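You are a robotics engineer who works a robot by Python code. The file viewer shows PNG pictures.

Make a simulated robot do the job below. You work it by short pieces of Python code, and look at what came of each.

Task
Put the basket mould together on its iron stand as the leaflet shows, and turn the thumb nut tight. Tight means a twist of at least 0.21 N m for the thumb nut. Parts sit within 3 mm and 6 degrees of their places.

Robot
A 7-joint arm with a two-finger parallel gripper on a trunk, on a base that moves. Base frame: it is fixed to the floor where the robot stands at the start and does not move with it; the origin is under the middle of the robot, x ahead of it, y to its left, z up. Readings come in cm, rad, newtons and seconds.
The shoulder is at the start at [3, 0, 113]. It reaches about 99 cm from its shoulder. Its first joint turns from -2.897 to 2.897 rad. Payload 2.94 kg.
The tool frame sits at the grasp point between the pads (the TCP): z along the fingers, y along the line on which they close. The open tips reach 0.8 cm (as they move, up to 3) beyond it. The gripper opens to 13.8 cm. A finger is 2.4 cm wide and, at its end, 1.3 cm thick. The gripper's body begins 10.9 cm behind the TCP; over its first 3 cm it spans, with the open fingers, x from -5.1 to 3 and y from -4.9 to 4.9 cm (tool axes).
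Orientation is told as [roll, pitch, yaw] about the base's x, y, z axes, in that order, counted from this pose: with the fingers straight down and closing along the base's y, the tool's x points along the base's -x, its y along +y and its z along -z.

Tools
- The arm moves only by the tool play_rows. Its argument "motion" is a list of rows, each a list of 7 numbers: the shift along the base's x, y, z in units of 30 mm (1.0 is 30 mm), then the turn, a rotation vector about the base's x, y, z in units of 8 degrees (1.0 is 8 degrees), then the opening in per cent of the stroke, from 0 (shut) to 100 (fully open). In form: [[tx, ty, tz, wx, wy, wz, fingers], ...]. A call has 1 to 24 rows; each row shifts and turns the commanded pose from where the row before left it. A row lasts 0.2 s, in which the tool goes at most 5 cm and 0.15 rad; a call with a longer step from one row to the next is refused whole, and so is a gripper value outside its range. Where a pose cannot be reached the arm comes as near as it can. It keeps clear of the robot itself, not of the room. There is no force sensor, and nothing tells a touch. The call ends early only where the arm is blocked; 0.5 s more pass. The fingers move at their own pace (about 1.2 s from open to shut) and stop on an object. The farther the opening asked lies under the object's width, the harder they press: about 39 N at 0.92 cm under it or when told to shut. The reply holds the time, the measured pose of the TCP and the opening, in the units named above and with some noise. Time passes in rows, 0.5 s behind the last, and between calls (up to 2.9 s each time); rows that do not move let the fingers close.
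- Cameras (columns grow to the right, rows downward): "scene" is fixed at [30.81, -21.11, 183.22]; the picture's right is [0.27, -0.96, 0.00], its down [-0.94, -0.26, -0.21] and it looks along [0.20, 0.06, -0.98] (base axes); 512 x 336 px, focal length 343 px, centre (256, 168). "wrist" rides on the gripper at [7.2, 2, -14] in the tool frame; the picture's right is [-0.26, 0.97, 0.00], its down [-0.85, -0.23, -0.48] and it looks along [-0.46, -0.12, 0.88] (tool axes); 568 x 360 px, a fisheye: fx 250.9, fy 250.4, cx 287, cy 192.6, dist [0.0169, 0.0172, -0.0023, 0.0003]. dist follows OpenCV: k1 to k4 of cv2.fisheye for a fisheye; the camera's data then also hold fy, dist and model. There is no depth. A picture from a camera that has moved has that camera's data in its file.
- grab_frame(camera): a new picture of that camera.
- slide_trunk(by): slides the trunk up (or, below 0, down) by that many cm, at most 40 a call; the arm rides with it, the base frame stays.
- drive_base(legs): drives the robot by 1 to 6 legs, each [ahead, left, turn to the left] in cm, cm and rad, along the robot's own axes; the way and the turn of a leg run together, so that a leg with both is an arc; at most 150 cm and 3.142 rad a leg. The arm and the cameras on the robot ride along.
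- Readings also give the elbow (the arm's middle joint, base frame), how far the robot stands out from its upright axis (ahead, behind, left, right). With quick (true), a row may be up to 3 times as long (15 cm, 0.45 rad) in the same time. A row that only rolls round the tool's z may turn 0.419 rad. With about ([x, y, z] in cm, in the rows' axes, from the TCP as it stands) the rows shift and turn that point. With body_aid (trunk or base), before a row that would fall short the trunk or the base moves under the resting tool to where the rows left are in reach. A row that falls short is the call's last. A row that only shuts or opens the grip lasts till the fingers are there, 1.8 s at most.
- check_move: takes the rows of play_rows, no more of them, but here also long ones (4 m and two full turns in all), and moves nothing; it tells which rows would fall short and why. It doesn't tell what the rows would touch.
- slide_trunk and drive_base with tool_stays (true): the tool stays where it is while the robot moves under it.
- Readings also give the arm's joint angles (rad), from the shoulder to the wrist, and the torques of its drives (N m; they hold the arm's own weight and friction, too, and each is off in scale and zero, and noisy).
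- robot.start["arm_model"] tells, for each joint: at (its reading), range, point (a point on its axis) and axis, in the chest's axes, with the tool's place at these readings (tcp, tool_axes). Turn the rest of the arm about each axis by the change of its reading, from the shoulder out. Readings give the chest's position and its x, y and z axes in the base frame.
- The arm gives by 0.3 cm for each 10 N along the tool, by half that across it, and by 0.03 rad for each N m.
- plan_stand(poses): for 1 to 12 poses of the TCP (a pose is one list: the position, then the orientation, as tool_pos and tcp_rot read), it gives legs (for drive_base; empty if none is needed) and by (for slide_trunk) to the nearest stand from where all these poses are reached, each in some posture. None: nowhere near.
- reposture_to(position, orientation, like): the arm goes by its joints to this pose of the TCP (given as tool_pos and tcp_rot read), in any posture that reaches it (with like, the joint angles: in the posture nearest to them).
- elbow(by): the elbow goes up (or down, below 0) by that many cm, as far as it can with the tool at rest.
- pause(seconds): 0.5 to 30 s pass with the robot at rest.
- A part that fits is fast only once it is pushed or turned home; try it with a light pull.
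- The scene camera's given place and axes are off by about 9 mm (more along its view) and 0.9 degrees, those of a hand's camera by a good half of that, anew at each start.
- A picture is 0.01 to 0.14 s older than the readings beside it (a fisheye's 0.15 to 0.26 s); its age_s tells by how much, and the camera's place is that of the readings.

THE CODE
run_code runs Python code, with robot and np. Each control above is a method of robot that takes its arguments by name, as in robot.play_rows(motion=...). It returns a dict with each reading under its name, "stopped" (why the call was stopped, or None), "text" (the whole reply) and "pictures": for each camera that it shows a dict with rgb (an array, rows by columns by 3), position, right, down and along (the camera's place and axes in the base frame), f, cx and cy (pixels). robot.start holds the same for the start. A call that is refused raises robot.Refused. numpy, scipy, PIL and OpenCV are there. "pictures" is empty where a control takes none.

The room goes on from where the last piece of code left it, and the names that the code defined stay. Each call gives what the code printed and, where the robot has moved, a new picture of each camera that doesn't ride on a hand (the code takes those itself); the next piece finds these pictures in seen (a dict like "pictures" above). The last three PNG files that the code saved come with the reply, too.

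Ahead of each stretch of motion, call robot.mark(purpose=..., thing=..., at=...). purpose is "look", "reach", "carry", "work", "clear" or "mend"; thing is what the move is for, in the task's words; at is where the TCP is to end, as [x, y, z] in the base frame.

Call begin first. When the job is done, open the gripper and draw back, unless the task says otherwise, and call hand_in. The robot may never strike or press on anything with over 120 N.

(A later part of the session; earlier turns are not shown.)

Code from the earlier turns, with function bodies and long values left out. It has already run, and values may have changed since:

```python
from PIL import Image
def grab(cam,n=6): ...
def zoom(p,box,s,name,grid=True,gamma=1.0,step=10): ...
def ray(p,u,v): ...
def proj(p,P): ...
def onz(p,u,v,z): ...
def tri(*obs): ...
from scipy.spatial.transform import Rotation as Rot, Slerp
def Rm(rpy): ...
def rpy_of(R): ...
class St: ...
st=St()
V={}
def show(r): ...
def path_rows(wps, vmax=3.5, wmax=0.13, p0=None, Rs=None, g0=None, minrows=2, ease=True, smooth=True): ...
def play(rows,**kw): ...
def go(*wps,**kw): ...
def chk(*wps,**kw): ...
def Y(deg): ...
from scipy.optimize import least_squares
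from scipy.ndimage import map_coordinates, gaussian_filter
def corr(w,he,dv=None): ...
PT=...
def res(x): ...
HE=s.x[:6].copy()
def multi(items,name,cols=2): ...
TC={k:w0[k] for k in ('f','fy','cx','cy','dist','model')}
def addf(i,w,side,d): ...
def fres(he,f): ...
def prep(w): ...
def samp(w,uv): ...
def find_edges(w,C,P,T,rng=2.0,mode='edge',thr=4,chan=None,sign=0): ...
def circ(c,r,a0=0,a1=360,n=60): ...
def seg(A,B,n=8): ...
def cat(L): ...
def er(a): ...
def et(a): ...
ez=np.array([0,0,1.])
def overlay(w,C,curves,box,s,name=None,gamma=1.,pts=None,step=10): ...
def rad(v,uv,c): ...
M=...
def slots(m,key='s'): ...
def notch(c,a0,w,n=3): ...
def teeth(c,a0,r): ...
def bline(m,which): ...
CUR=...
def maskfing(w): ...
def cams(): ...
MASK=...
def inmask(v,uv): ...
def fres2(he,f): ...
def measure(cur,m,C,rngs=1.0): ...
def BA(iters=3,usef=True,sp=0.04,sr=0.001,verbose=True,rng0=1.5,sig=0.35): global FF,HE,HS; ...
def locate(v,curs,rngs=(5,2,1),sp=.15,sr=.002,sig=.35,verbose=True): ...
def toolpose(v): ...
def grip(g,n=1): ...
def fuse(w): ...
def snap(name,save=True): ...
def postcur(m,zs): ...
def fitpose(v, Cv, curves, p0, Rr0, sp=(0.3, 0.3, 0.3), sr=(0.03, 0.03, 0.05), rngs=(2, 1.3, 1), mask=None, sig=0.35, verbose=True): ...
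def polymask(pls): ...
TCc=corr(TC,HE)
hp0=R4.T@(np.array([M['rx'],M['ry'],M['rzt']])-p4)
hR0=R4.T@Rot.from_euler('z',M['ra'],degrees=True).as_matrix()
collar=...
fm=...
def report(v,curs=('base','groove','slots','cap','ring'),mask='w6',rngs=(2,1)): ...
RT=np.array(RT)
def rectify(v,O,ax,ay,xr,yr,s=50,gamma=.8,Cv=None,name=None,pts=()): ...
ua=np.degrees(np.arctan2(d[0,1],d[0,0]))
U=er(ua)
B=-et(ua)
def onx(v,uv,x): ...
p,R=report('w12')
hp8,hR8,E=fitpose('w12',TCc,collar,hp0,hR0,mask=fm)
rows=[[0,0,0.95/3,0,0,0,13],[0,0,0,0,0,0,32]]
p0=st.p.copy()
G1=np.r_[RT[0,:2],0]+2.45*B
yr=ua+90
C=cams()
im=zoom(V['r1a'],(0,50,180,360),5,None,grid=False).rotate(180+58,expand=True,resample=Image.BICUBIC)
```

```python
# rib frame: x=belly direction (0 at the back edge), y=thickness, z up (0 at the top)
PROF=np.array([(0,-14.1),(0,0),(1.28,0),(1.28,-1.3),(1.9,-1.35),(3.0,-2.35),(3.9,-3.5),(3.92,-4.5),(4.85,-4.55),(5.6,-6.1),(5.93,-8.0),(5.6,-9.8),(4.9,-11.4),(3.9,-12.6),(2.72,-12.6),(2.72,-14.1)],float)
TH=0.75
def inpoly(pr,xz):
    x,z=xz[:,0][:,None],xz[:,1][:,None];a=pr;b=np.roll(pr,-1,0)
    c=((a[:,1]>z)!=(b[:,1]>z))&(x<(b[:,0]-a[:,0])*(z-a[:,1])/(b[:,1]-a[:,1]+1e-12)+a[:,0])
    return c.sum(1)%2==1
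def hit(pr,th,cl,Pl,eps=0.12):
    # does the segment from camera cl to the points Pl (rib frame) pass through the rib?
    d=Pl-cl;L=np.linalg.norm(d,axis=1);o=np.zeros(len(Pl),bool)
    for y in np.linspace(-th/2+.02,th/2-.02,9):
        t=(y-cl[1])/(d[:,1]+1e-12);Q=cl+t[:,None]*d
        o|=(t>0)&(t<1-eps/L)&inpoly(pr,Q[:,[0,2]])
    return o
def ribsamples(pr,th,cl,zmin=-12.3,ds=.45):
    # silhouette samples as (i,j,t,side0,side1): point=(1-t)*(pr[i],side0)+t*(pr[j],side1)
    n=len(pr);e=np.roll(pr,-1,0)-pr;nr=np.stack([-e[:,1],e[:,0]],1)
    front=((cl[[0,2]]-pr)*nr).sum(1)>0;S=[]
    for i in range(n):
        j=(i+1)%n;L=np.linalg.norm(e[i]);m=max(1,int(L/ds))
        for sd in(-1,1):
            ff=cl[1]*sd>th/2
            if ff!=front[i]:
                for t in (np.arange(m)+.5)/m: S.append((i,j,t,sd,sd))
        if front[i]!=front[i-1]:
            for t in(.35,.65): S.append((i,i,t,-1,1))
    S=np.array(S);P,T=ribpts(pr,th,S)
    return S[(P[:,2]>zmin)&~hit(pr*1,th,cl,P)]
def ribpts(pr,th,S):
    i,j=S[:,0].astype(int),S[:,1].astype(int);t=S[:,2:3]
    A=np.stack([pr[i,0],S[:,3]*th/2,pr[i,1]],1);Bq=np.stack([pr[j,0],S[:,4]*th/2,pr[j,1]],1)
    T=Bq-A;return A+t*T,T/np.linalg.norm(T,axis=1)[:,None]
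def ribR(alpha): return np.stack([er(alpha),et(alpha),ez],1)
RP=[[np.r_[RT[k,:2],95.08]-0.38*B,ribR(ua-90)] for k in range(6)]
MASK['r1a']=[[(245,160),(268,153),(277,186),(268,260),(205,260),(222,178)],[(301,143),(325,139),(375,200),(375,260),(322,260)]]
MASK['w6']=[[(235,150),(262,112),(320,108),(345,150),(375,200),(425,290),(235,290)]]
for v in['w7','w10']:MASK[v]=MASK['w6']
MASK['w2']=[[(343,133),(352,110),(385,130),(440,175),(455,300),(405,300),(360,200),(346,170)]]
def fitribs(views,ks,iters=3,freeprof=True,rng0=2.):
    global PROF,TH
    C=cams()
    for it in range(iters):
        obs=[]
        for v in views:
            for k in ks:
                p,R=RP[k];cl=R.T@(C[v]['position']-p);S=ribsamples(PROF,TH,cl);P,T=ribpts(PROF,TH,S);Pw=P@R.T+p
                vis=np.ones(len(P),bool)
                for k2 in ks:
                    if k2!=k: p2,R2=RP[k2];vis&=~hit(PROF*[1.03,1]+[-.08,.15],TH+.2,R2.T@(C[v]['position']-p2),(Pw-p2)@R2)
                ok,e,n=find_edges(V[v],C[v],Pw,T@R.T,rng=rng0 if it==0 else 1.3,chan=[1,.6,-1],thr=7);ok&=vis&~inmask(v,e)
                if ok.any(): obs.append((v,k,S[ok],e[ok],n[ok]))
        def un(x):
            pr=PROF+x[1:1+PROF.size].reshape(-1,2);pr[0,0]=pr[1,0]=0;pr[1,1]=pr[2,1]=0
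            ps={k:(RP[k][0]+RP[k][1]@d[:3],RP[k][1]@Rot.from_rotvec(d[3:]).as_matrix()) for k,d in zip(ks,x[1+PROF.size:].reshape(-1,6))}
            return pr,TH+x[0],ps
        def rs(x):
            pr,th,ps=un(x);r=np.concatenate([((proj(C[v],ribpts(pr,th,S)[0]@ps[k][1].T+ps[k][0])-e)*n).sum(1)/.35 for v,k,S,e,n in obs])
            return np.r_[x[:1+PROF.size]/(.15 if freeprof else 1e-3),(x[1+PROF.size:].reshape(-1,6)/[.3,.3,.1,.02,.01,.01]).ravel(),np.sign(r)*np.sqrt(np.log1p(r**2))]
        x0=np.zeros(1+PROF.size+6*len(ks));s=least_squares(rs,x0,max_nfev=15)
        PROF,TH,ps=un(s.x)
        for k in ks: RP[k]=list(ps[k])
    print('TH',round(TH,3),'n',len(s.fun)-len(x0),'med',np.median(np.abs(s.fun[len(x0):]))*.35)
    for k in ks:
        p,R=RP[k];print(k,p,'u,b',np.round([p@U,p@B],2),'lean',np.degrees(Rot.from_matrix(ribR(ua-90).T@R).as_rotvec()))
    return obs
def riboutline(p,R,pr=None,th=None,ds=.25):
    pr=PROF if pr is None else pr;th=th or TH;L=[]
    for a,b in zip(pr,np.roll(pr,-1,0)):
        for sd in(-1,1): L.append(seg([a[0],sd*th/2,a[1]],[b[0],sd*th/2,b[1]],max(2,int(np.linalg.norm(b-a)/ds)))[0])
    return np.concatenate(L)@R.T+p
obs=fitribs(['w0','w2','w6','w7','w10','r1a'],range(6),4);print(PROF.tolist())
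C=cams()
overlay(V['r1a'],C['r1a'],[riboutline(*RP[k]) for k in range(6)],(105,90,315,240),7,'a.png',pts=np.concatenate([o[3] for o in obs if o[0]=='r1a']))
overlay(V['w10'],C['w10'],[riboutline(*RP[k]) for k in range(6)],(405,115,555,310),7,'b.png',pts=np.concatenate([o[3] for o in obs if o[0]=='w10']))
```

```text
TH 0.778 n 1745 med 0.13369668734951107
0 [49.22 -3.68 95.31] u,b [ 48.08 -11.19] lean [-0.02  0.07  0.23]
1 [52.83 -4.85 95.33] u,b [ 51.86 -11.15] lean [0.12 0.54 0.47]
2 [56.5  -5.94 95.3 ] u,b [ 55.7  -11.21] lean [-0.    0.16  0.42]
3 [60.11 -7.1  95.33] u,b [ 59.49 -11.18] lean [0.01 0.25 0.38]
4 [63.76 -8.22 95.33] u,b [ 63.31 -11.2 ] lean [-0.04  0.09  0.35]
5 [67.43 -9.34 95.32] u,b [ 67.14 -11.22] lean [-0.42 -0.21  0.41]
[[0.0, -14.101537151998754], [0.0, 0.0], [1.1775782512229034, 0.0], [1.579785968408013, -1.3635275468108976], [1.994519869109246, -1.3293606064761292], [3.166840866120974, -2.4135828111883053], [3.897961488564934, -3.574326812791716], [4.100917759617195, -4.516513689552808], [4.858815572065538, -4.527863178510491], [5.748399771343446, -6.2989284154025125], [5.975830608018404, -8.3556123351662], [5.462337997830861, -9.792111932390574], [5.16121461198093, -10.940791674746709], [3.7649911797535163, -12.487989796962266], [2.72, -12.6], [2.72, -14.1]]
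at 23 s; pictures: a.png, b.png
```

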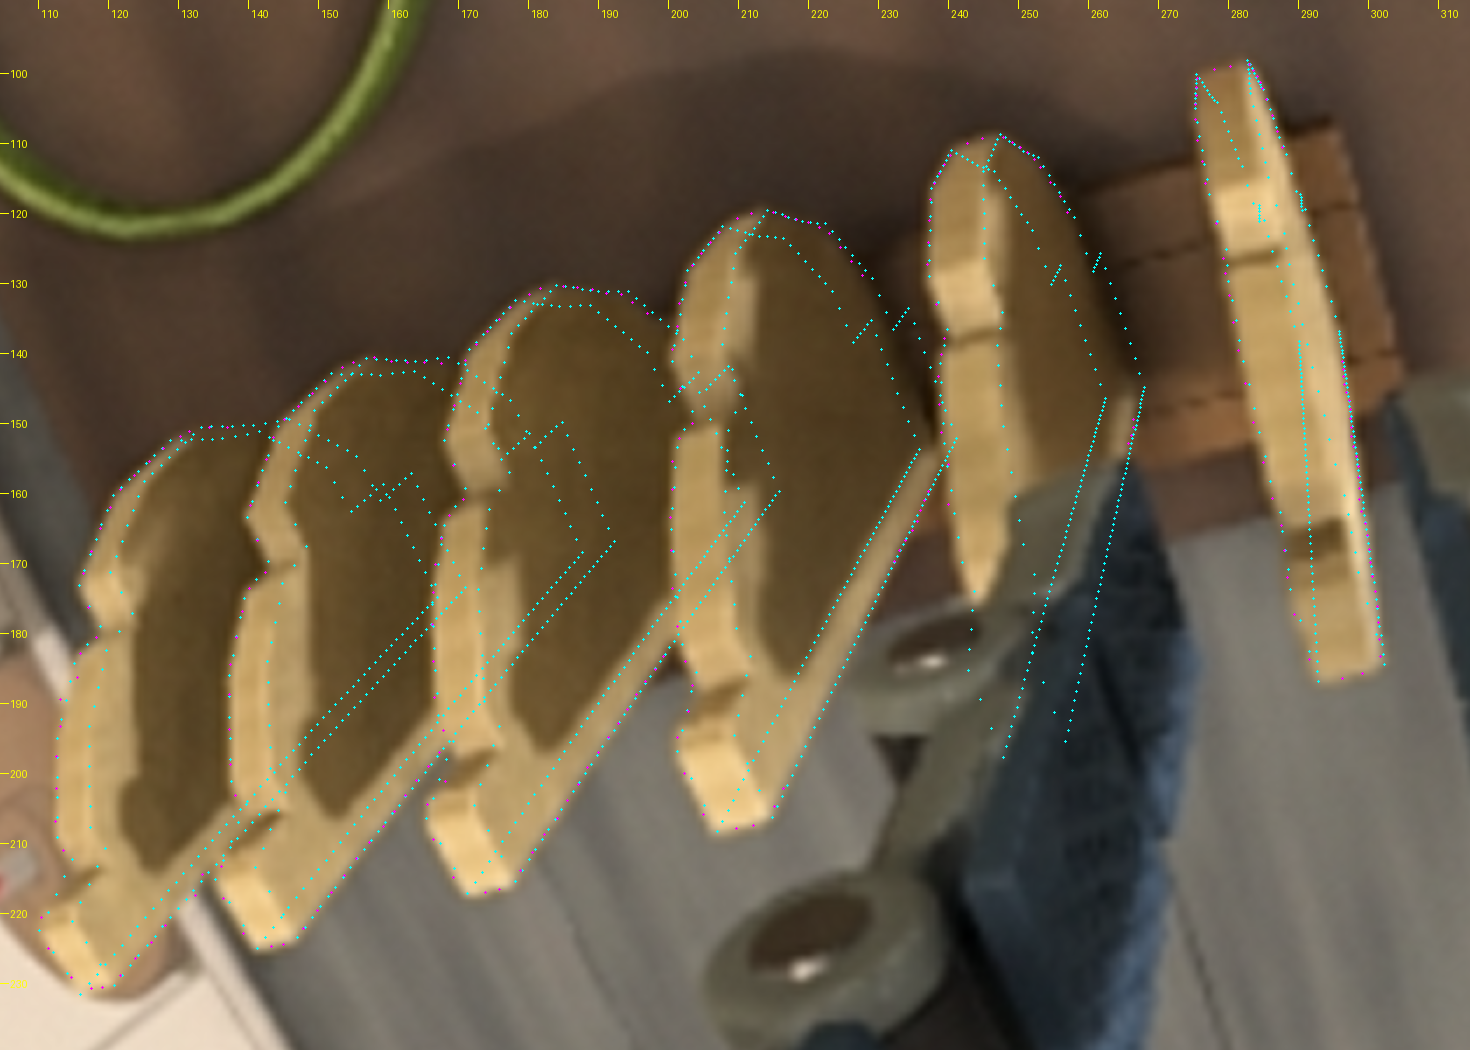

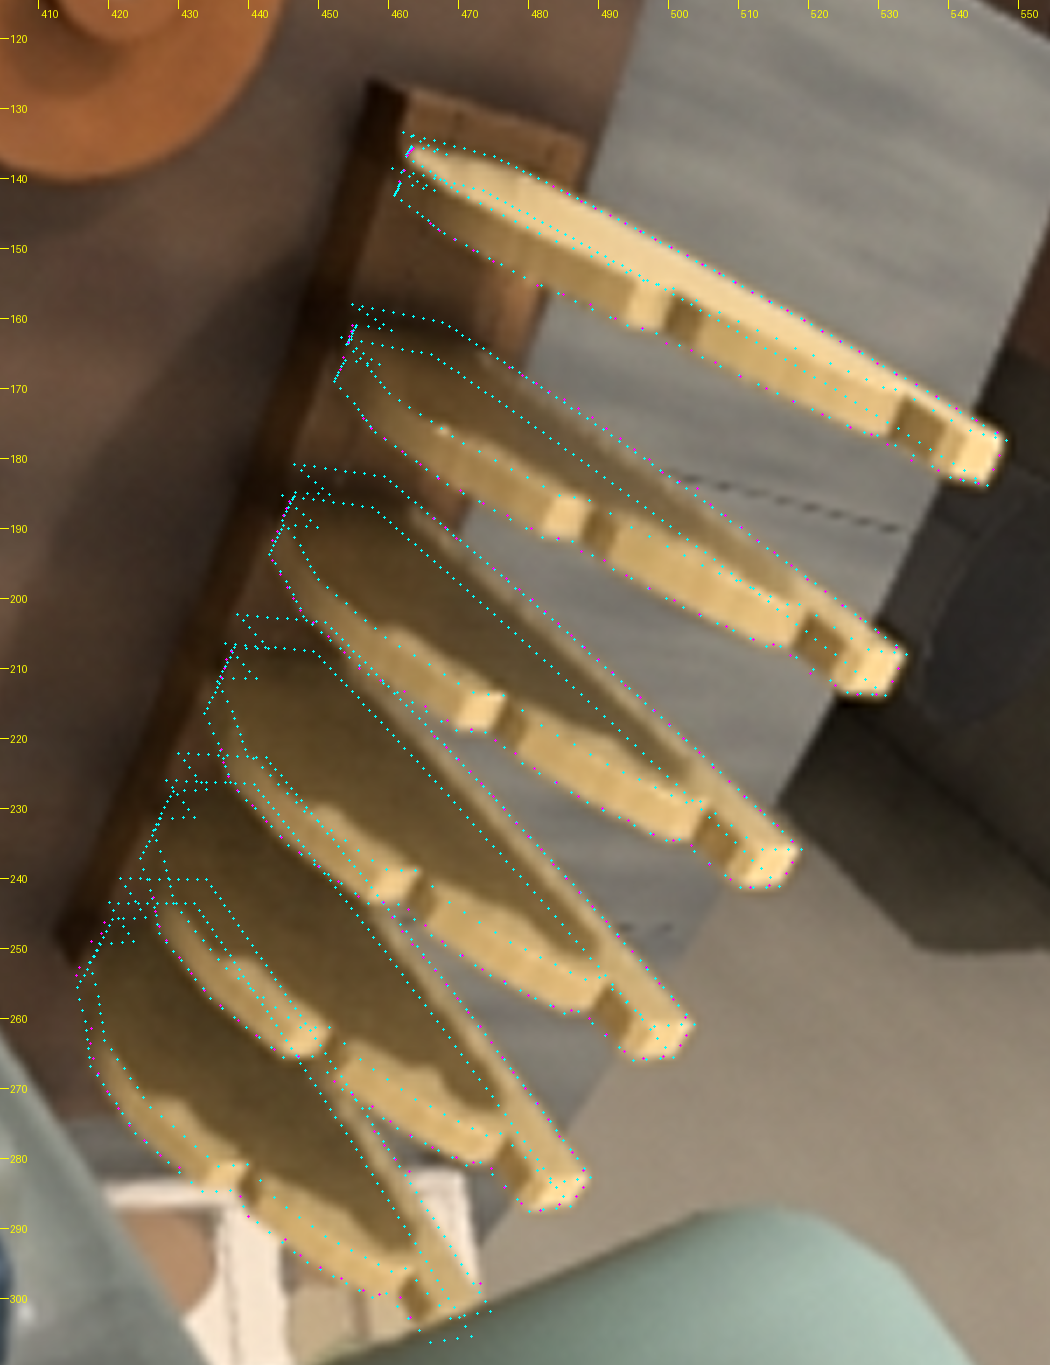

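```python
C=cams()
ua=-17.2;U=er(ua);B=-et(ua)
# rack top height from its corners
for a,b in [((294.7,107.7),(462.7,127.3)),((305.3,144.5),(489,134.5))]: print(tri((C['r1a'],*a),(C['w10'],*b)))
c=np.array([M['sx'],M['sy'],M['sz']])
multi([rectify('r1a',np.r_[RP[0][0][:2],82.5],B,U,(-2,5),(-3,4),100),
 rectify('w6',c,er(M['sa']+180),et(M['sa']+180),(-1,6),(-3.5,3.5),100),
 rectify('w10',c,er(M['sa']+180),et(M['sa']+180),(-1,6),(-3.5,3.5),100),
 rectify('w4',np.array([M['rx'],M['ry'],M['rzt']]),er(M['ra']+120),et(M['ra']+120),(-1,6),(-3.5,3.5),100,gamma=.6)],'a.png')
def profile(v,A,Bq,chan=(1,0,0),w=None,n=81):
    P=seg(A,Bq,n)[0];Cv=cams()[v]
    return np.mean([samp(V[v],proj(Cv,P+k*w))@np.array(chan) for k in np.linspace(-1,1,7)],0)
for v in ['w6','w7','w10','w2']:
  for k in (3,2,4):
    a=M['sa']+60*k;r=np.linspace(1.4,5.2,153);pf=profile(v,c+1.4*er(a),c+5.2*er(a),w=.2*et(a),n=153);g=np.gradient(gaussian_filter(pf,2))
    print(v,k,round(r[:45][g[:45].argmin()],2),round(r[100:][g[100:].argmax()],2),end=' | ')
  print()
r=np.linspace(-1.5,4.5,241);o=np.r_[RP[0][0][:2],82.5]+1.6*U;pf=profile('r1a',o-1.5*B,o+4.5*B,w=.5*U,n=241);g=gaussian_filter(pf,4,order=2)
print('seams',r[40:90][g[40:90].argmax()],r[150:200][g[150:200].argmax()])
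```

```text
(array([46.79, -7.05, 82.39]), [0.07, 0.07])
(array([48.08, -2.53, 83.16]), [0.09, 0.09])
w6 3 1.9 4.7 | w6 2 1.92 4.72 | w6 4 1.88 4.82 | 
w7 3 1.92 4.75 | w7 2 2.0 4.72 | w7 4 1.9 4.8 | 
w10 3 1.95 4.72 | w10 2 2.22 4.72 | w10 4 1.82 4.78 | 
w2 3 1.92 4.72 | w2 2 1.92 4.72 | w2 4 1.9 4.75 | 
seams -0.25 2.575
at 23 s; pictures: a.png
```

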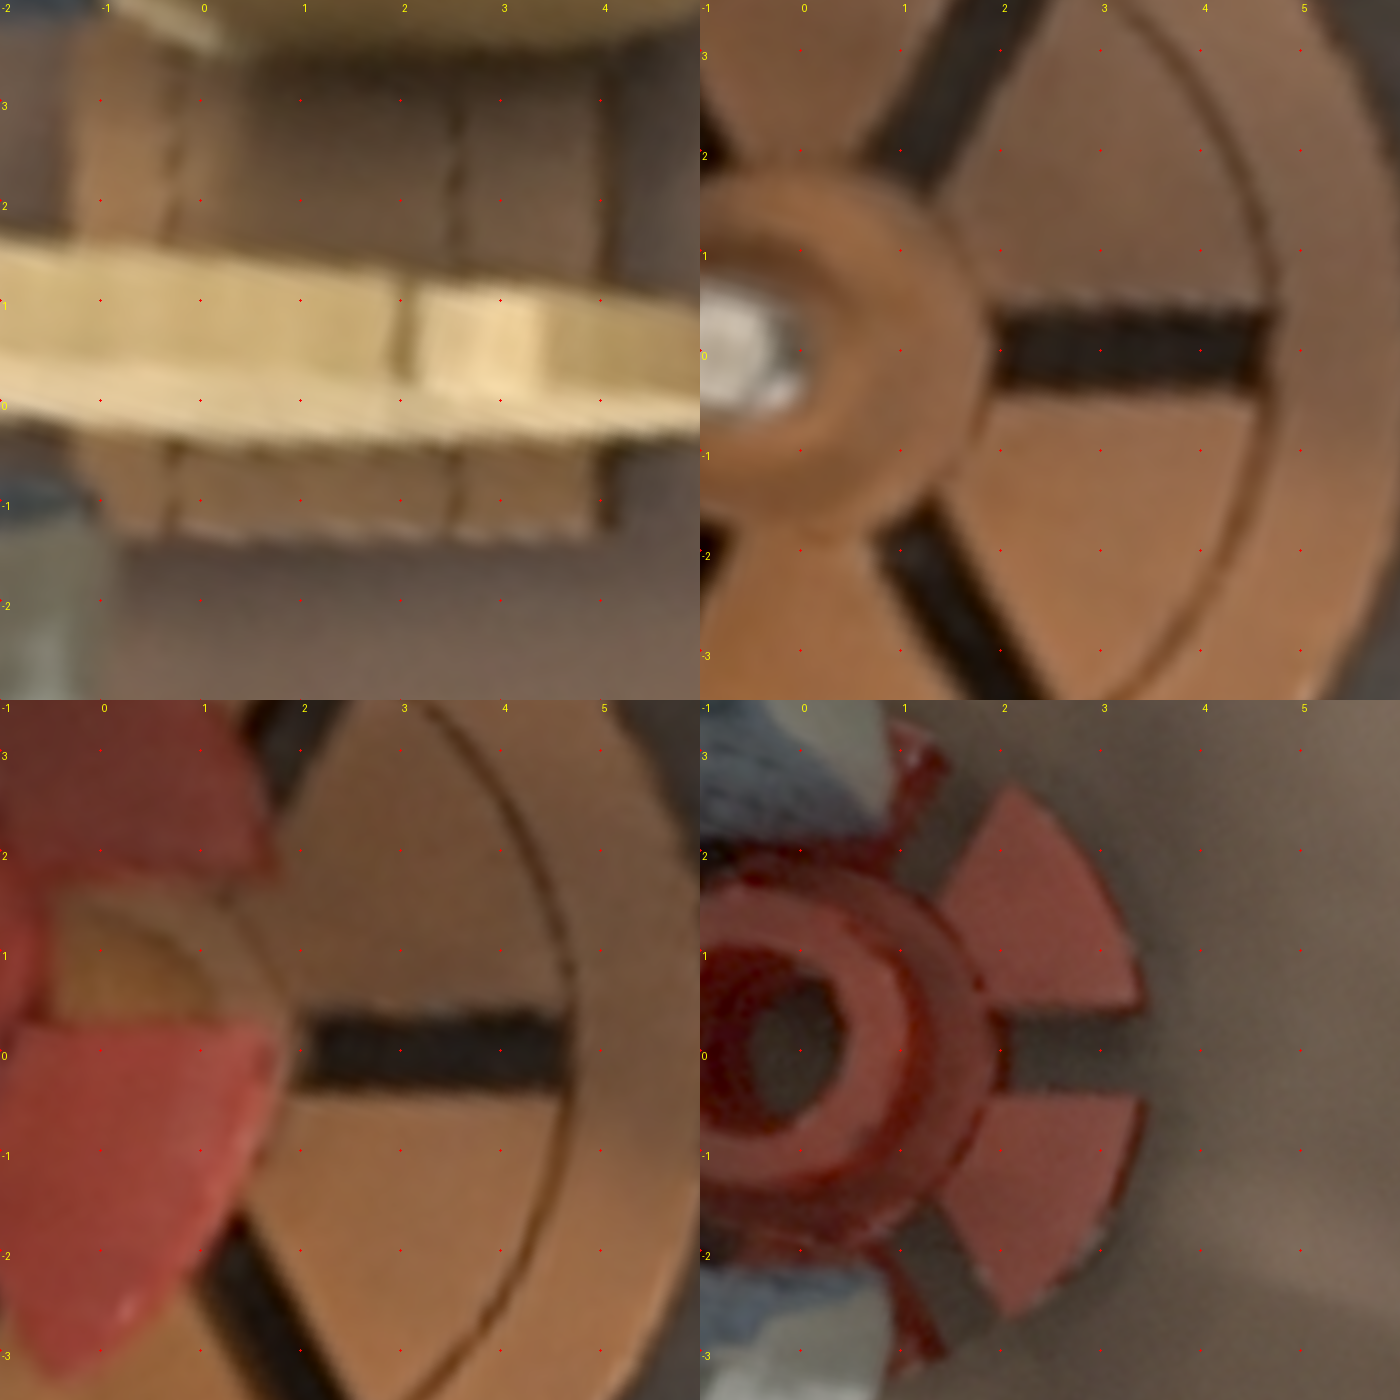

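```python
def fitcur(cur,m,keys,iters=3,rng0=2.,sig=.35):
    C=cams();m=dict(m)
    for it in range(iters):
        obs=measure(cur,m,C,rng0 if it==0 else 1);x0=np.array([m[k] for k in keys])
        def rs(x,split=False):
            mm=dict(m);mm.update(zip(keys,x));e=[((proj(C[v],cur[k][0](mm)[0][i])-uv)*n).sum(1)/sig for k,v,i,uv,n in obs]
            if split:return e
            r=np.concatenate(e);return np.r_[(x-x0)/3,np.sign(r)*np.sqrt(np.log1p(r**2))]
        s=least_squares(rs,x0);m.update(zip(keys,map(float,s.x)))
    sd=np.sqrt(np.diag(np.linalg.inv(s.jac.T@s.jac)))
    print(' '.join(f'{k}={m[k]:.2f}({e:.2f})' for k,e in zip(keys,sd)))
    print(' '.join(f'{k}/{v}:{len(i)}:{np.median(r)*sig:.2f}' for (k,v,i,_,_),r in zip(obs,rs(s.x,True))))
    return m
O1=np.r_[RP[0][0][:2],0]
def rl(m,b,z='z',segs=((-1.2,-.6),(1.6,2.8))): return cat([seg(O1+m[b]*B+a*U+m[z]*ez,O1+m[b]*B+c_*U+m[z]*ez,6) for a,c_ in segs])
RK=dict(z=82.7,bf=4.05,bb=-1.2,s1=-.2,s2=2.65,un=-1.35,z0=80.95,zi=82.6,ri=7.3)
rc={'front':(lambda m:rl(m,'bf'),dict(chan=[1,0,0],thr=2,rng=1.5),['r1a','w7','w10','w6']),
'back':(lambda m:rl(m,'bb'),dict(chan=[1,0,-1],thr=2,rng=1.5),['r1a','w7','w10','w6']),
's1':(lambda m:rl(m,'s1'),dict(mode='dark',thr=1,rng=1.2),['r1a','w7','w10']),
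's2':(lambda m:rl(m,'s2'),dict(mode='dark',thr=1,rng=1.2),['r1a','w7','w10']),
'near':(lambda m:seg(O1+m['un']*U+m['z']*ez-.5*B,O1+m['un']*U+m['z']*ez+3.5*B),dict(chan=[1,0,-1],thr=2,rng=1.5),['r1a','w7','w10']),
'foot':(lambda m:rl(m,'bf','z0',((-1,8),)),dict(chan=[1,0,0],thr=2,rng=1.5),['w7','w10','w6'])}
RK=fitcur(rc,RK,['z','bf','bb','s1','s2','un','z0'])
C=cams()
sc=[circ([M['sx'],M['sy'],z],r)[0] for z,r in[(M['sz'],M['sr']),(82.6,M['sr']),(82.6,7.3),(80.9,7.3)]]
multi([overlay(V['w10'],C['w10'],[f(RK)[0] for f,_,_ in rc.values()],(435,115,505,185),10,gamma=.6),overlay(V['r1a'],C['r1a'],[f(RK)[0] for f,_,_ in rc.values()],(245,95,315,165),10,gamma=.6),
overlay(V['w0'],C['w0'],sc,(280,185,350,255),10,gamma=.6),overlay(V['w1'],C['w1'],sc,(330,155,400,225),10,gamma=.6)],'a.png')
```

```text
z=82.63(0.02) bf=4.00(0.01) bb=-1.31(0.02) s1=-0.23(0.02) s2=2.58(0.01) un=-1.44(0.02) z0=81.10(0.04)
front/r1a:12:0.23 front/w7:12:-0.08 front/w10:12:-0.07 front/w6:12:-0.06 back/r1a:8:-0.46 back/w7:11:0.31 back/w10:11:0.22 back/w6:10:-0.06 s1/r1a:12:0.01 s1/w7:12:-0.09 s1/w10:12:0.13 s2/r1a:12:-0.04 s2/w7:11:-0.01 s2/w10:10:0.05 near/r1a:8:0.73 near/w7:8:-0.08 near/w10:8:-0.30 foot/w7:5:-0.12 foot/w10:5:0.12 foot/w6:6:-0.15
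at 23 s; pictures: a.png
```

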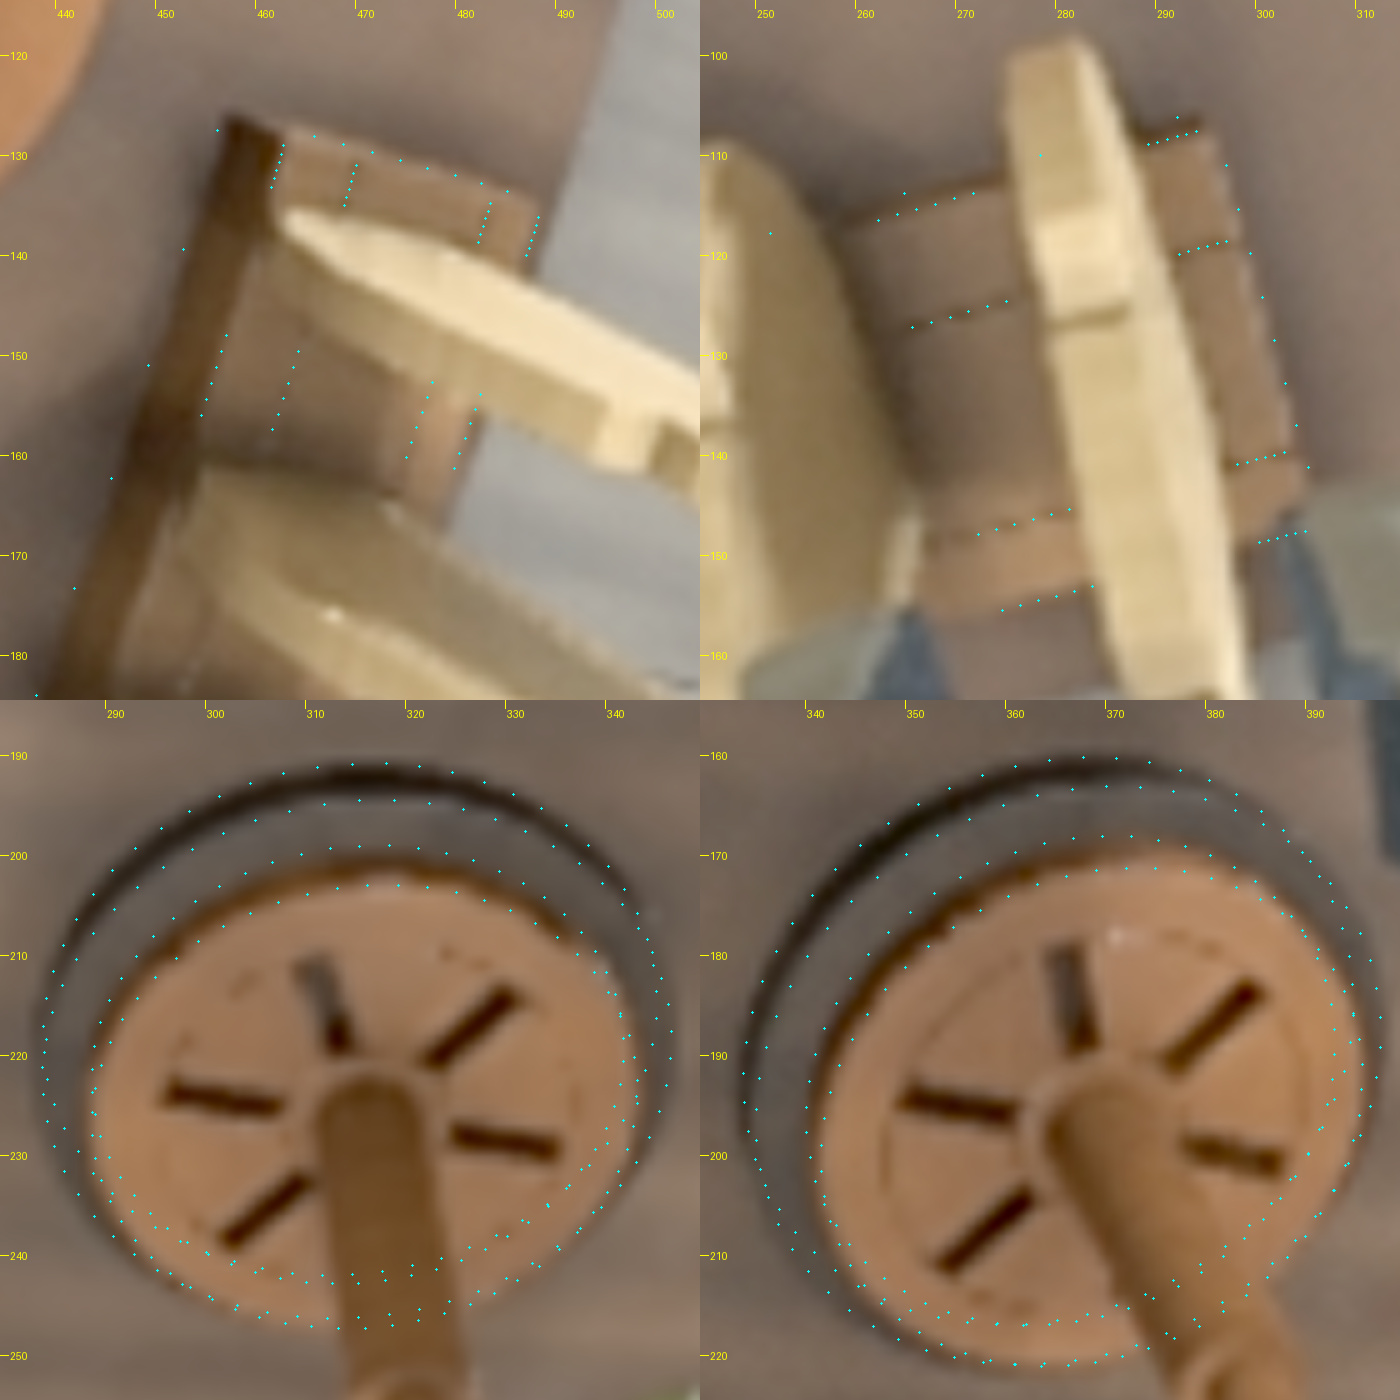

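```python
def hold(n=1): return [[0,0,0,0,0,0,st.g]]*n
def gos(*wps,n=1,**kw):
    rows=path_rows(list(wps),**kw);return play(rows+[[0,0,0,0,0,0,rows[-1][6]]]*n)
RPm=np.array([RP[k][0] for k in range(6)]);d=np.polyfit(range(6),RPm,1);print(d,np.degrees(np.arctan2(d[0,1],d[0,0])))
ua=float(np.degrees(np.arctan2(d[0,1],d[0,0])));U=er(ua);B=-et(ua)
RK0=[np.r_[(d[1]+k*d[0])[:2],95.32] for k in range(6)]
p,R=toolpose('r1a');e=p-V['r1a']['cp'];print('vis-cmd',e,rpy_of(R))
GB,GZ=2.8,-2.9
G=RK0[0]+GB*B+GZ*ez;print(G)
robot.mark(purpose='reach',thing='rib 1',at=G.round(1).tolist())
ee=np.r_[e[:2]*.7,0]
gos((G-ee+[0,0,5],Y(ua+90),14),(G-ee,Y(ua+90),14),vmax=2)
snap('r1b')
C=cams()
overlay(V['r1b'],C['r1b'],[riboutline(RK0[k],ribR(ua-90)) for k in range(3)],(150,60,390,270),6,'a.png')
```

```text
[[ 3.64 -1.13  0.  ]
 [49.21 -3.7  95.31]] -17.244636852837903
vis-cmd [0.1  0.25 0.09] [0.   0.   1.27]
[48.38 -6.37 92.42]
t 24.9 pos [48.32, -6.33, 92.58] rot [0.005, 0.001, 1.267] grip 1.88 stopped None
  q [-0.625, 0.456, -0.56, 2.061, 0.361, 0.724, -1.428] tau [0.17, -13.2, -1.7, -6.79, 0.02, -0.04, -0.19] chest [4.14, -12.81, 112.9]
  cmd [48.31 -6.55 92.42] [0.0, 0.0, 1.27] err [0.01 0.22 0.16] [0.0005, 0.0051, -0.0028]
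at 25 s; pictures: scene, w.png, a.png
```

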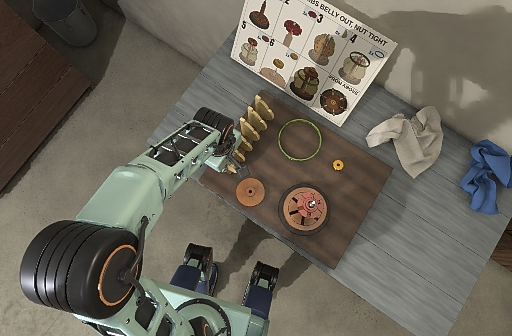

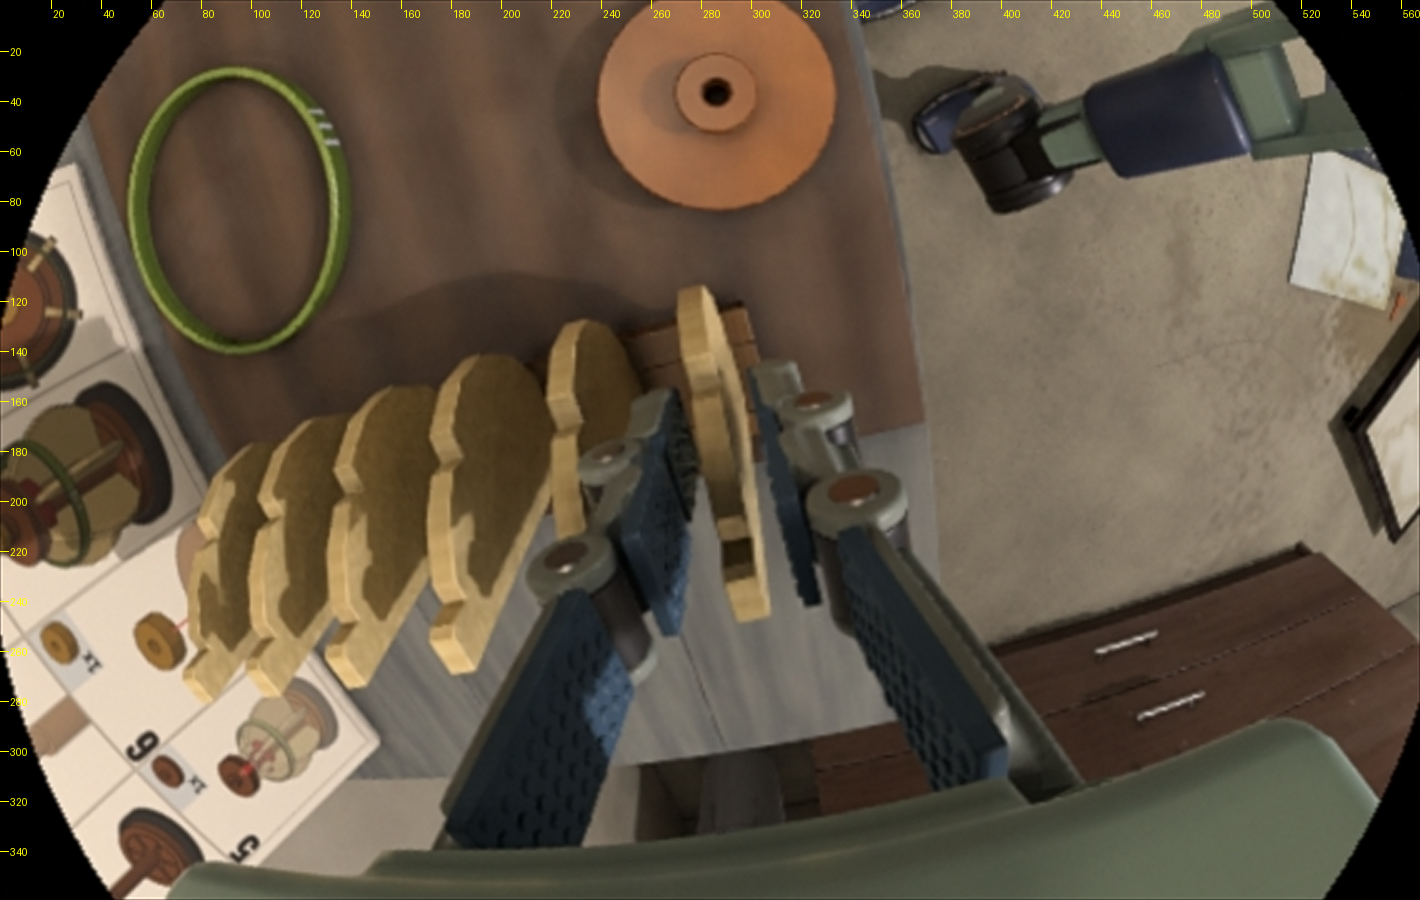

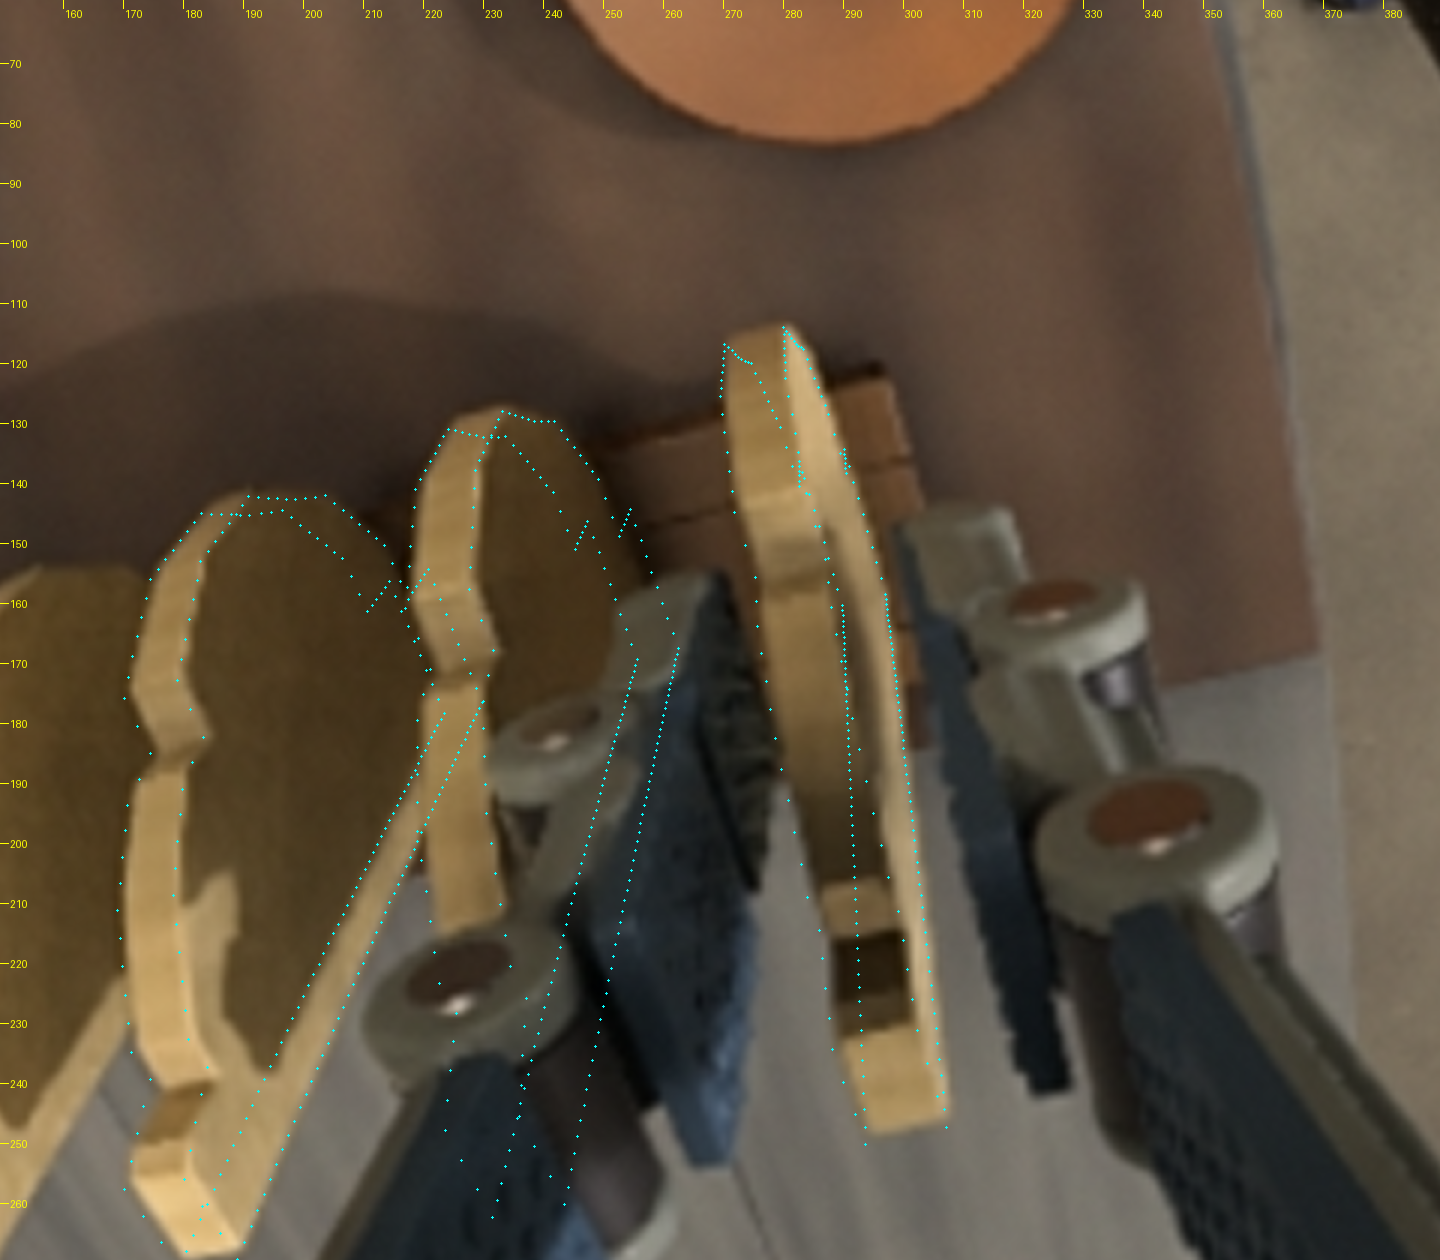

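```python
MASK['r1b']=[[(248,158),(271,152),(281,188),(270,260),(205,260),(208,215),(229,212),(229,178)],[(297,143),(320,141),(365,200),(375,260),(315,260)]]
for k in['cap','chole','ring']: CUR[k][2].append('r1b')
locate('r1b',['cap','chole','ring'],rngs=(2,1),sp=.08,sr=.0015)
BA(1,sp=.08,sr=.0015,rng0=1,verbose=False);print(HE[:3],np.degrees(HE[3:]))
TCc=corr(TC,HE)
PROF=np.array([(0,-14.1),(0,0),(1.1,0),(1.4,-.45),(1.4,-1.35),(2.0,-1.35),(2.6,-1.85),(3.2,-2.45),(3.95,-3.5),(4.05,-4.5),(4.85,-4.55),(5.3,-5.3),(5.7,-6.3),(5.92,-7.3),(5.95,-8.35),(5.7,-9.5),(5.15,-10.9),(4.5,-11.8),(3.77,-12.5),(2.5,-12.6),(2.5,-14.1)],float)
obs=fitribs(['w0','w2','w6','w7','w10','r1a','r1b'],range(6),3,rng0=1.5);print(PROF.round(2).tolist())
C=cams();p,R=toolpose('r1b');print('vis',p,p-V['r1b']['cp'],rpy_of(R))
print('rib in tool',R.T@(RP[0][0]-p),np.round(R.T@RP[0][1],4))
overlay(V['r1b'],C['r1b'],[riboutline(*RP[k]) for k in range(6)],(70,100,320,290),6,'a.png',pts=np.concatenate([o[3] for o in obs if o[0]=='r1b']))
```

```text
r1b dv [0.1  0.05 0.03] [ 0.07 -0.85  0.73] n 92 med px 0.10789158236783661
[-0.01  0.58  0.87] [ 0.11 -0.07  0.21]
TH 0.771 n 1832 med 0.14778516696689317
0 [49.21 -3.68 95.28] u,b [ 48.09 -11.07] lean [-0.05 -0.11  0.23]
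1 [52.8  -4.87 95.32] u,b [ 51.86 -11.  ] lean [0.11 0.45 0.55]
2 [56.47 -5.96 95.29] u,b [ 55.69 -11.05] lean [0.   0.11 0.5 ]
3 [60.09 -7.09 95.31] u,b [ 59.49 -11.04] lean [-0.04  0.08  0.56]
4 [63.74 -8.22 95.31] u,b [ 63.31 -11.05] lean [-0.12 -0.07  0.63]
5 [67.4  -9.35 95.3 ] u,b [ 67.14 -11.05] lean [-0.49 -0.24  0.7 ]
[[0.0, -14.1], [0.0, 0.0], [1.2, 0.0], [1.32, -0.38], [1.39, -1.32], [1.98, -1.34], [2.58, -1.88], [3.17, -2.47], [3.91, -3.67], [4.0, -4.53], [4.85, -4.57], [5.22, -5.33], [5.76, -6.45], [5.81, -7.25], [5.97, -8.44], [5.62, -9.34], [5.08, -11.03], [4.43, -11.73], [3.65, -12.36], [2.5, -12.6], [2.5, -14.1]]
vis [48.32 -6.3  92.64] [0.02 0.25 0.22] [0.   0.   1.27]
rib in tool [-2.75 -0.05 -2.64] [[ 1.   -0.01 -0.  ]
 [-0.01 -1.    0.  ]
 [-0.   -0.   -1.  ]]
at 25 s; pictures: a.png
```

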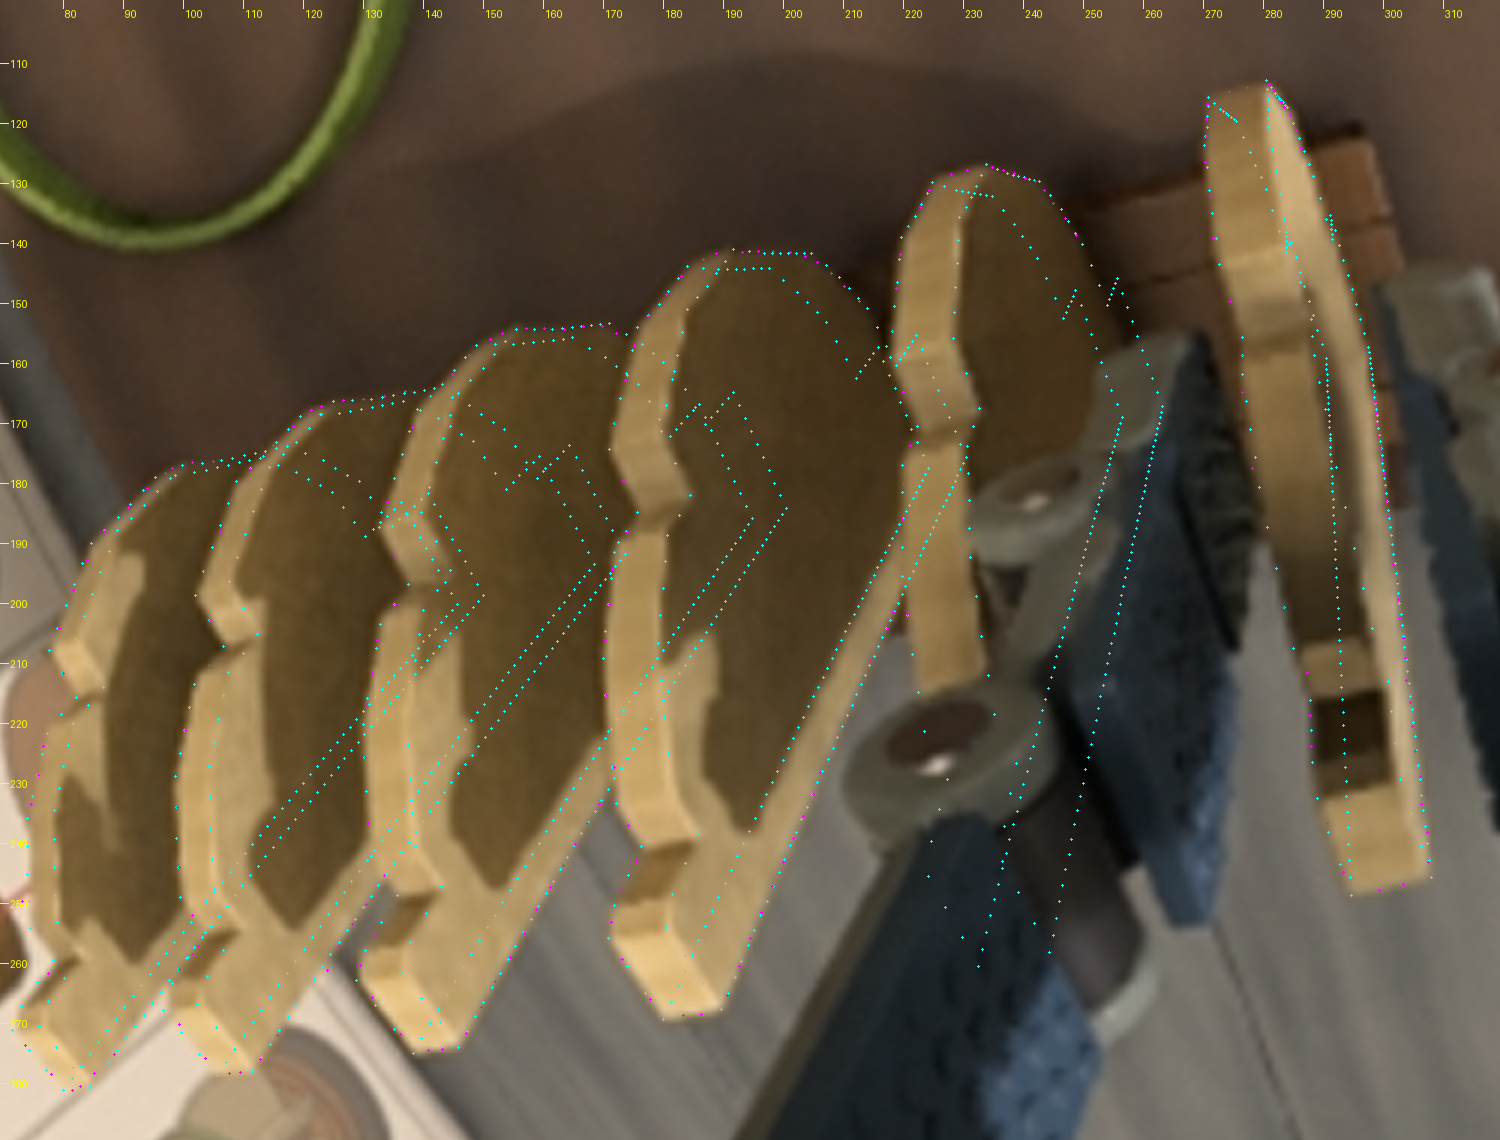

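```python
grip(0)
snap('r1c',False)
Cs=np.array([M['sx'],M['sy'],0])
def pol(a,r,z): return Cs+r*er(a)+z*ez
al=M['sa']+240
robot.mark(purpose='carry',thing='rib 1',at=pol(al,4.85,94.5).round(1).tolist())
p0=st.p.copy()
gos((p0+[0,0,2.8],None,0),(p0+[-2,-1.2,4.6],None,0),(pol(110,17,97.6),Y(71),0),(pol(150,10.5,97.6),Y(68),0),(pol(182,8.2,97.6),Y(66),0),(pol(215,7.8,97.4),Y(64),0),(pol(235,7.4,96.9),Y(al-180),0),(pol(al,6.7,96.4),Y(al-180),0),vmax=3,n=2)
snap('r1d')
zoom(V['r1c'],(220,90,380,260),6,'a.png',gamma=.8)
zoom(V['r1d'],(200,70,380,260),7,'b.png',gamma=.8)
```

```text
t 25.7 pos [48.32, -6.34, 92.56] rot [0.003, 0.001, 1.267] grip 0.79 stopped None
  q [-0.623, 0.456, -0.56, 2.061, 0.361, 0.724, -1.429] tau [-0.21, -12.95, -1.95, -7.21, -0.03, 0.07, -0.12] chest [4.15, -12.81, 112.9]
  cmd [48.31 -6.55 92.42] [0.0, 0.0, 1.27] err [0.01 0.21 0.14] [-0.0001, 0.0032, -0.0028]
t 29.4 pos [39.91, -36.67, 96.54] rot [0.004, -0.002, 1.116] grip 0.79 stopped None
  q [-0.096, 0.422, -0.859, 2.072, 0.431, 0.838, -2.129] tau [-0.16, -11.55, -2.67, -7.35, 0.03, -0.04, -0.17] chest [4.15, -12.81, 112.91]
  cmd [ 39.78 -36.73  96.4 ] [0.0, 0.0, 1.113] err [0.13 0.06 0.14] [0.0036, 0.0027, 0.0029]
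at 29 s; pictures: scene, w.png, a.png, b.png
```

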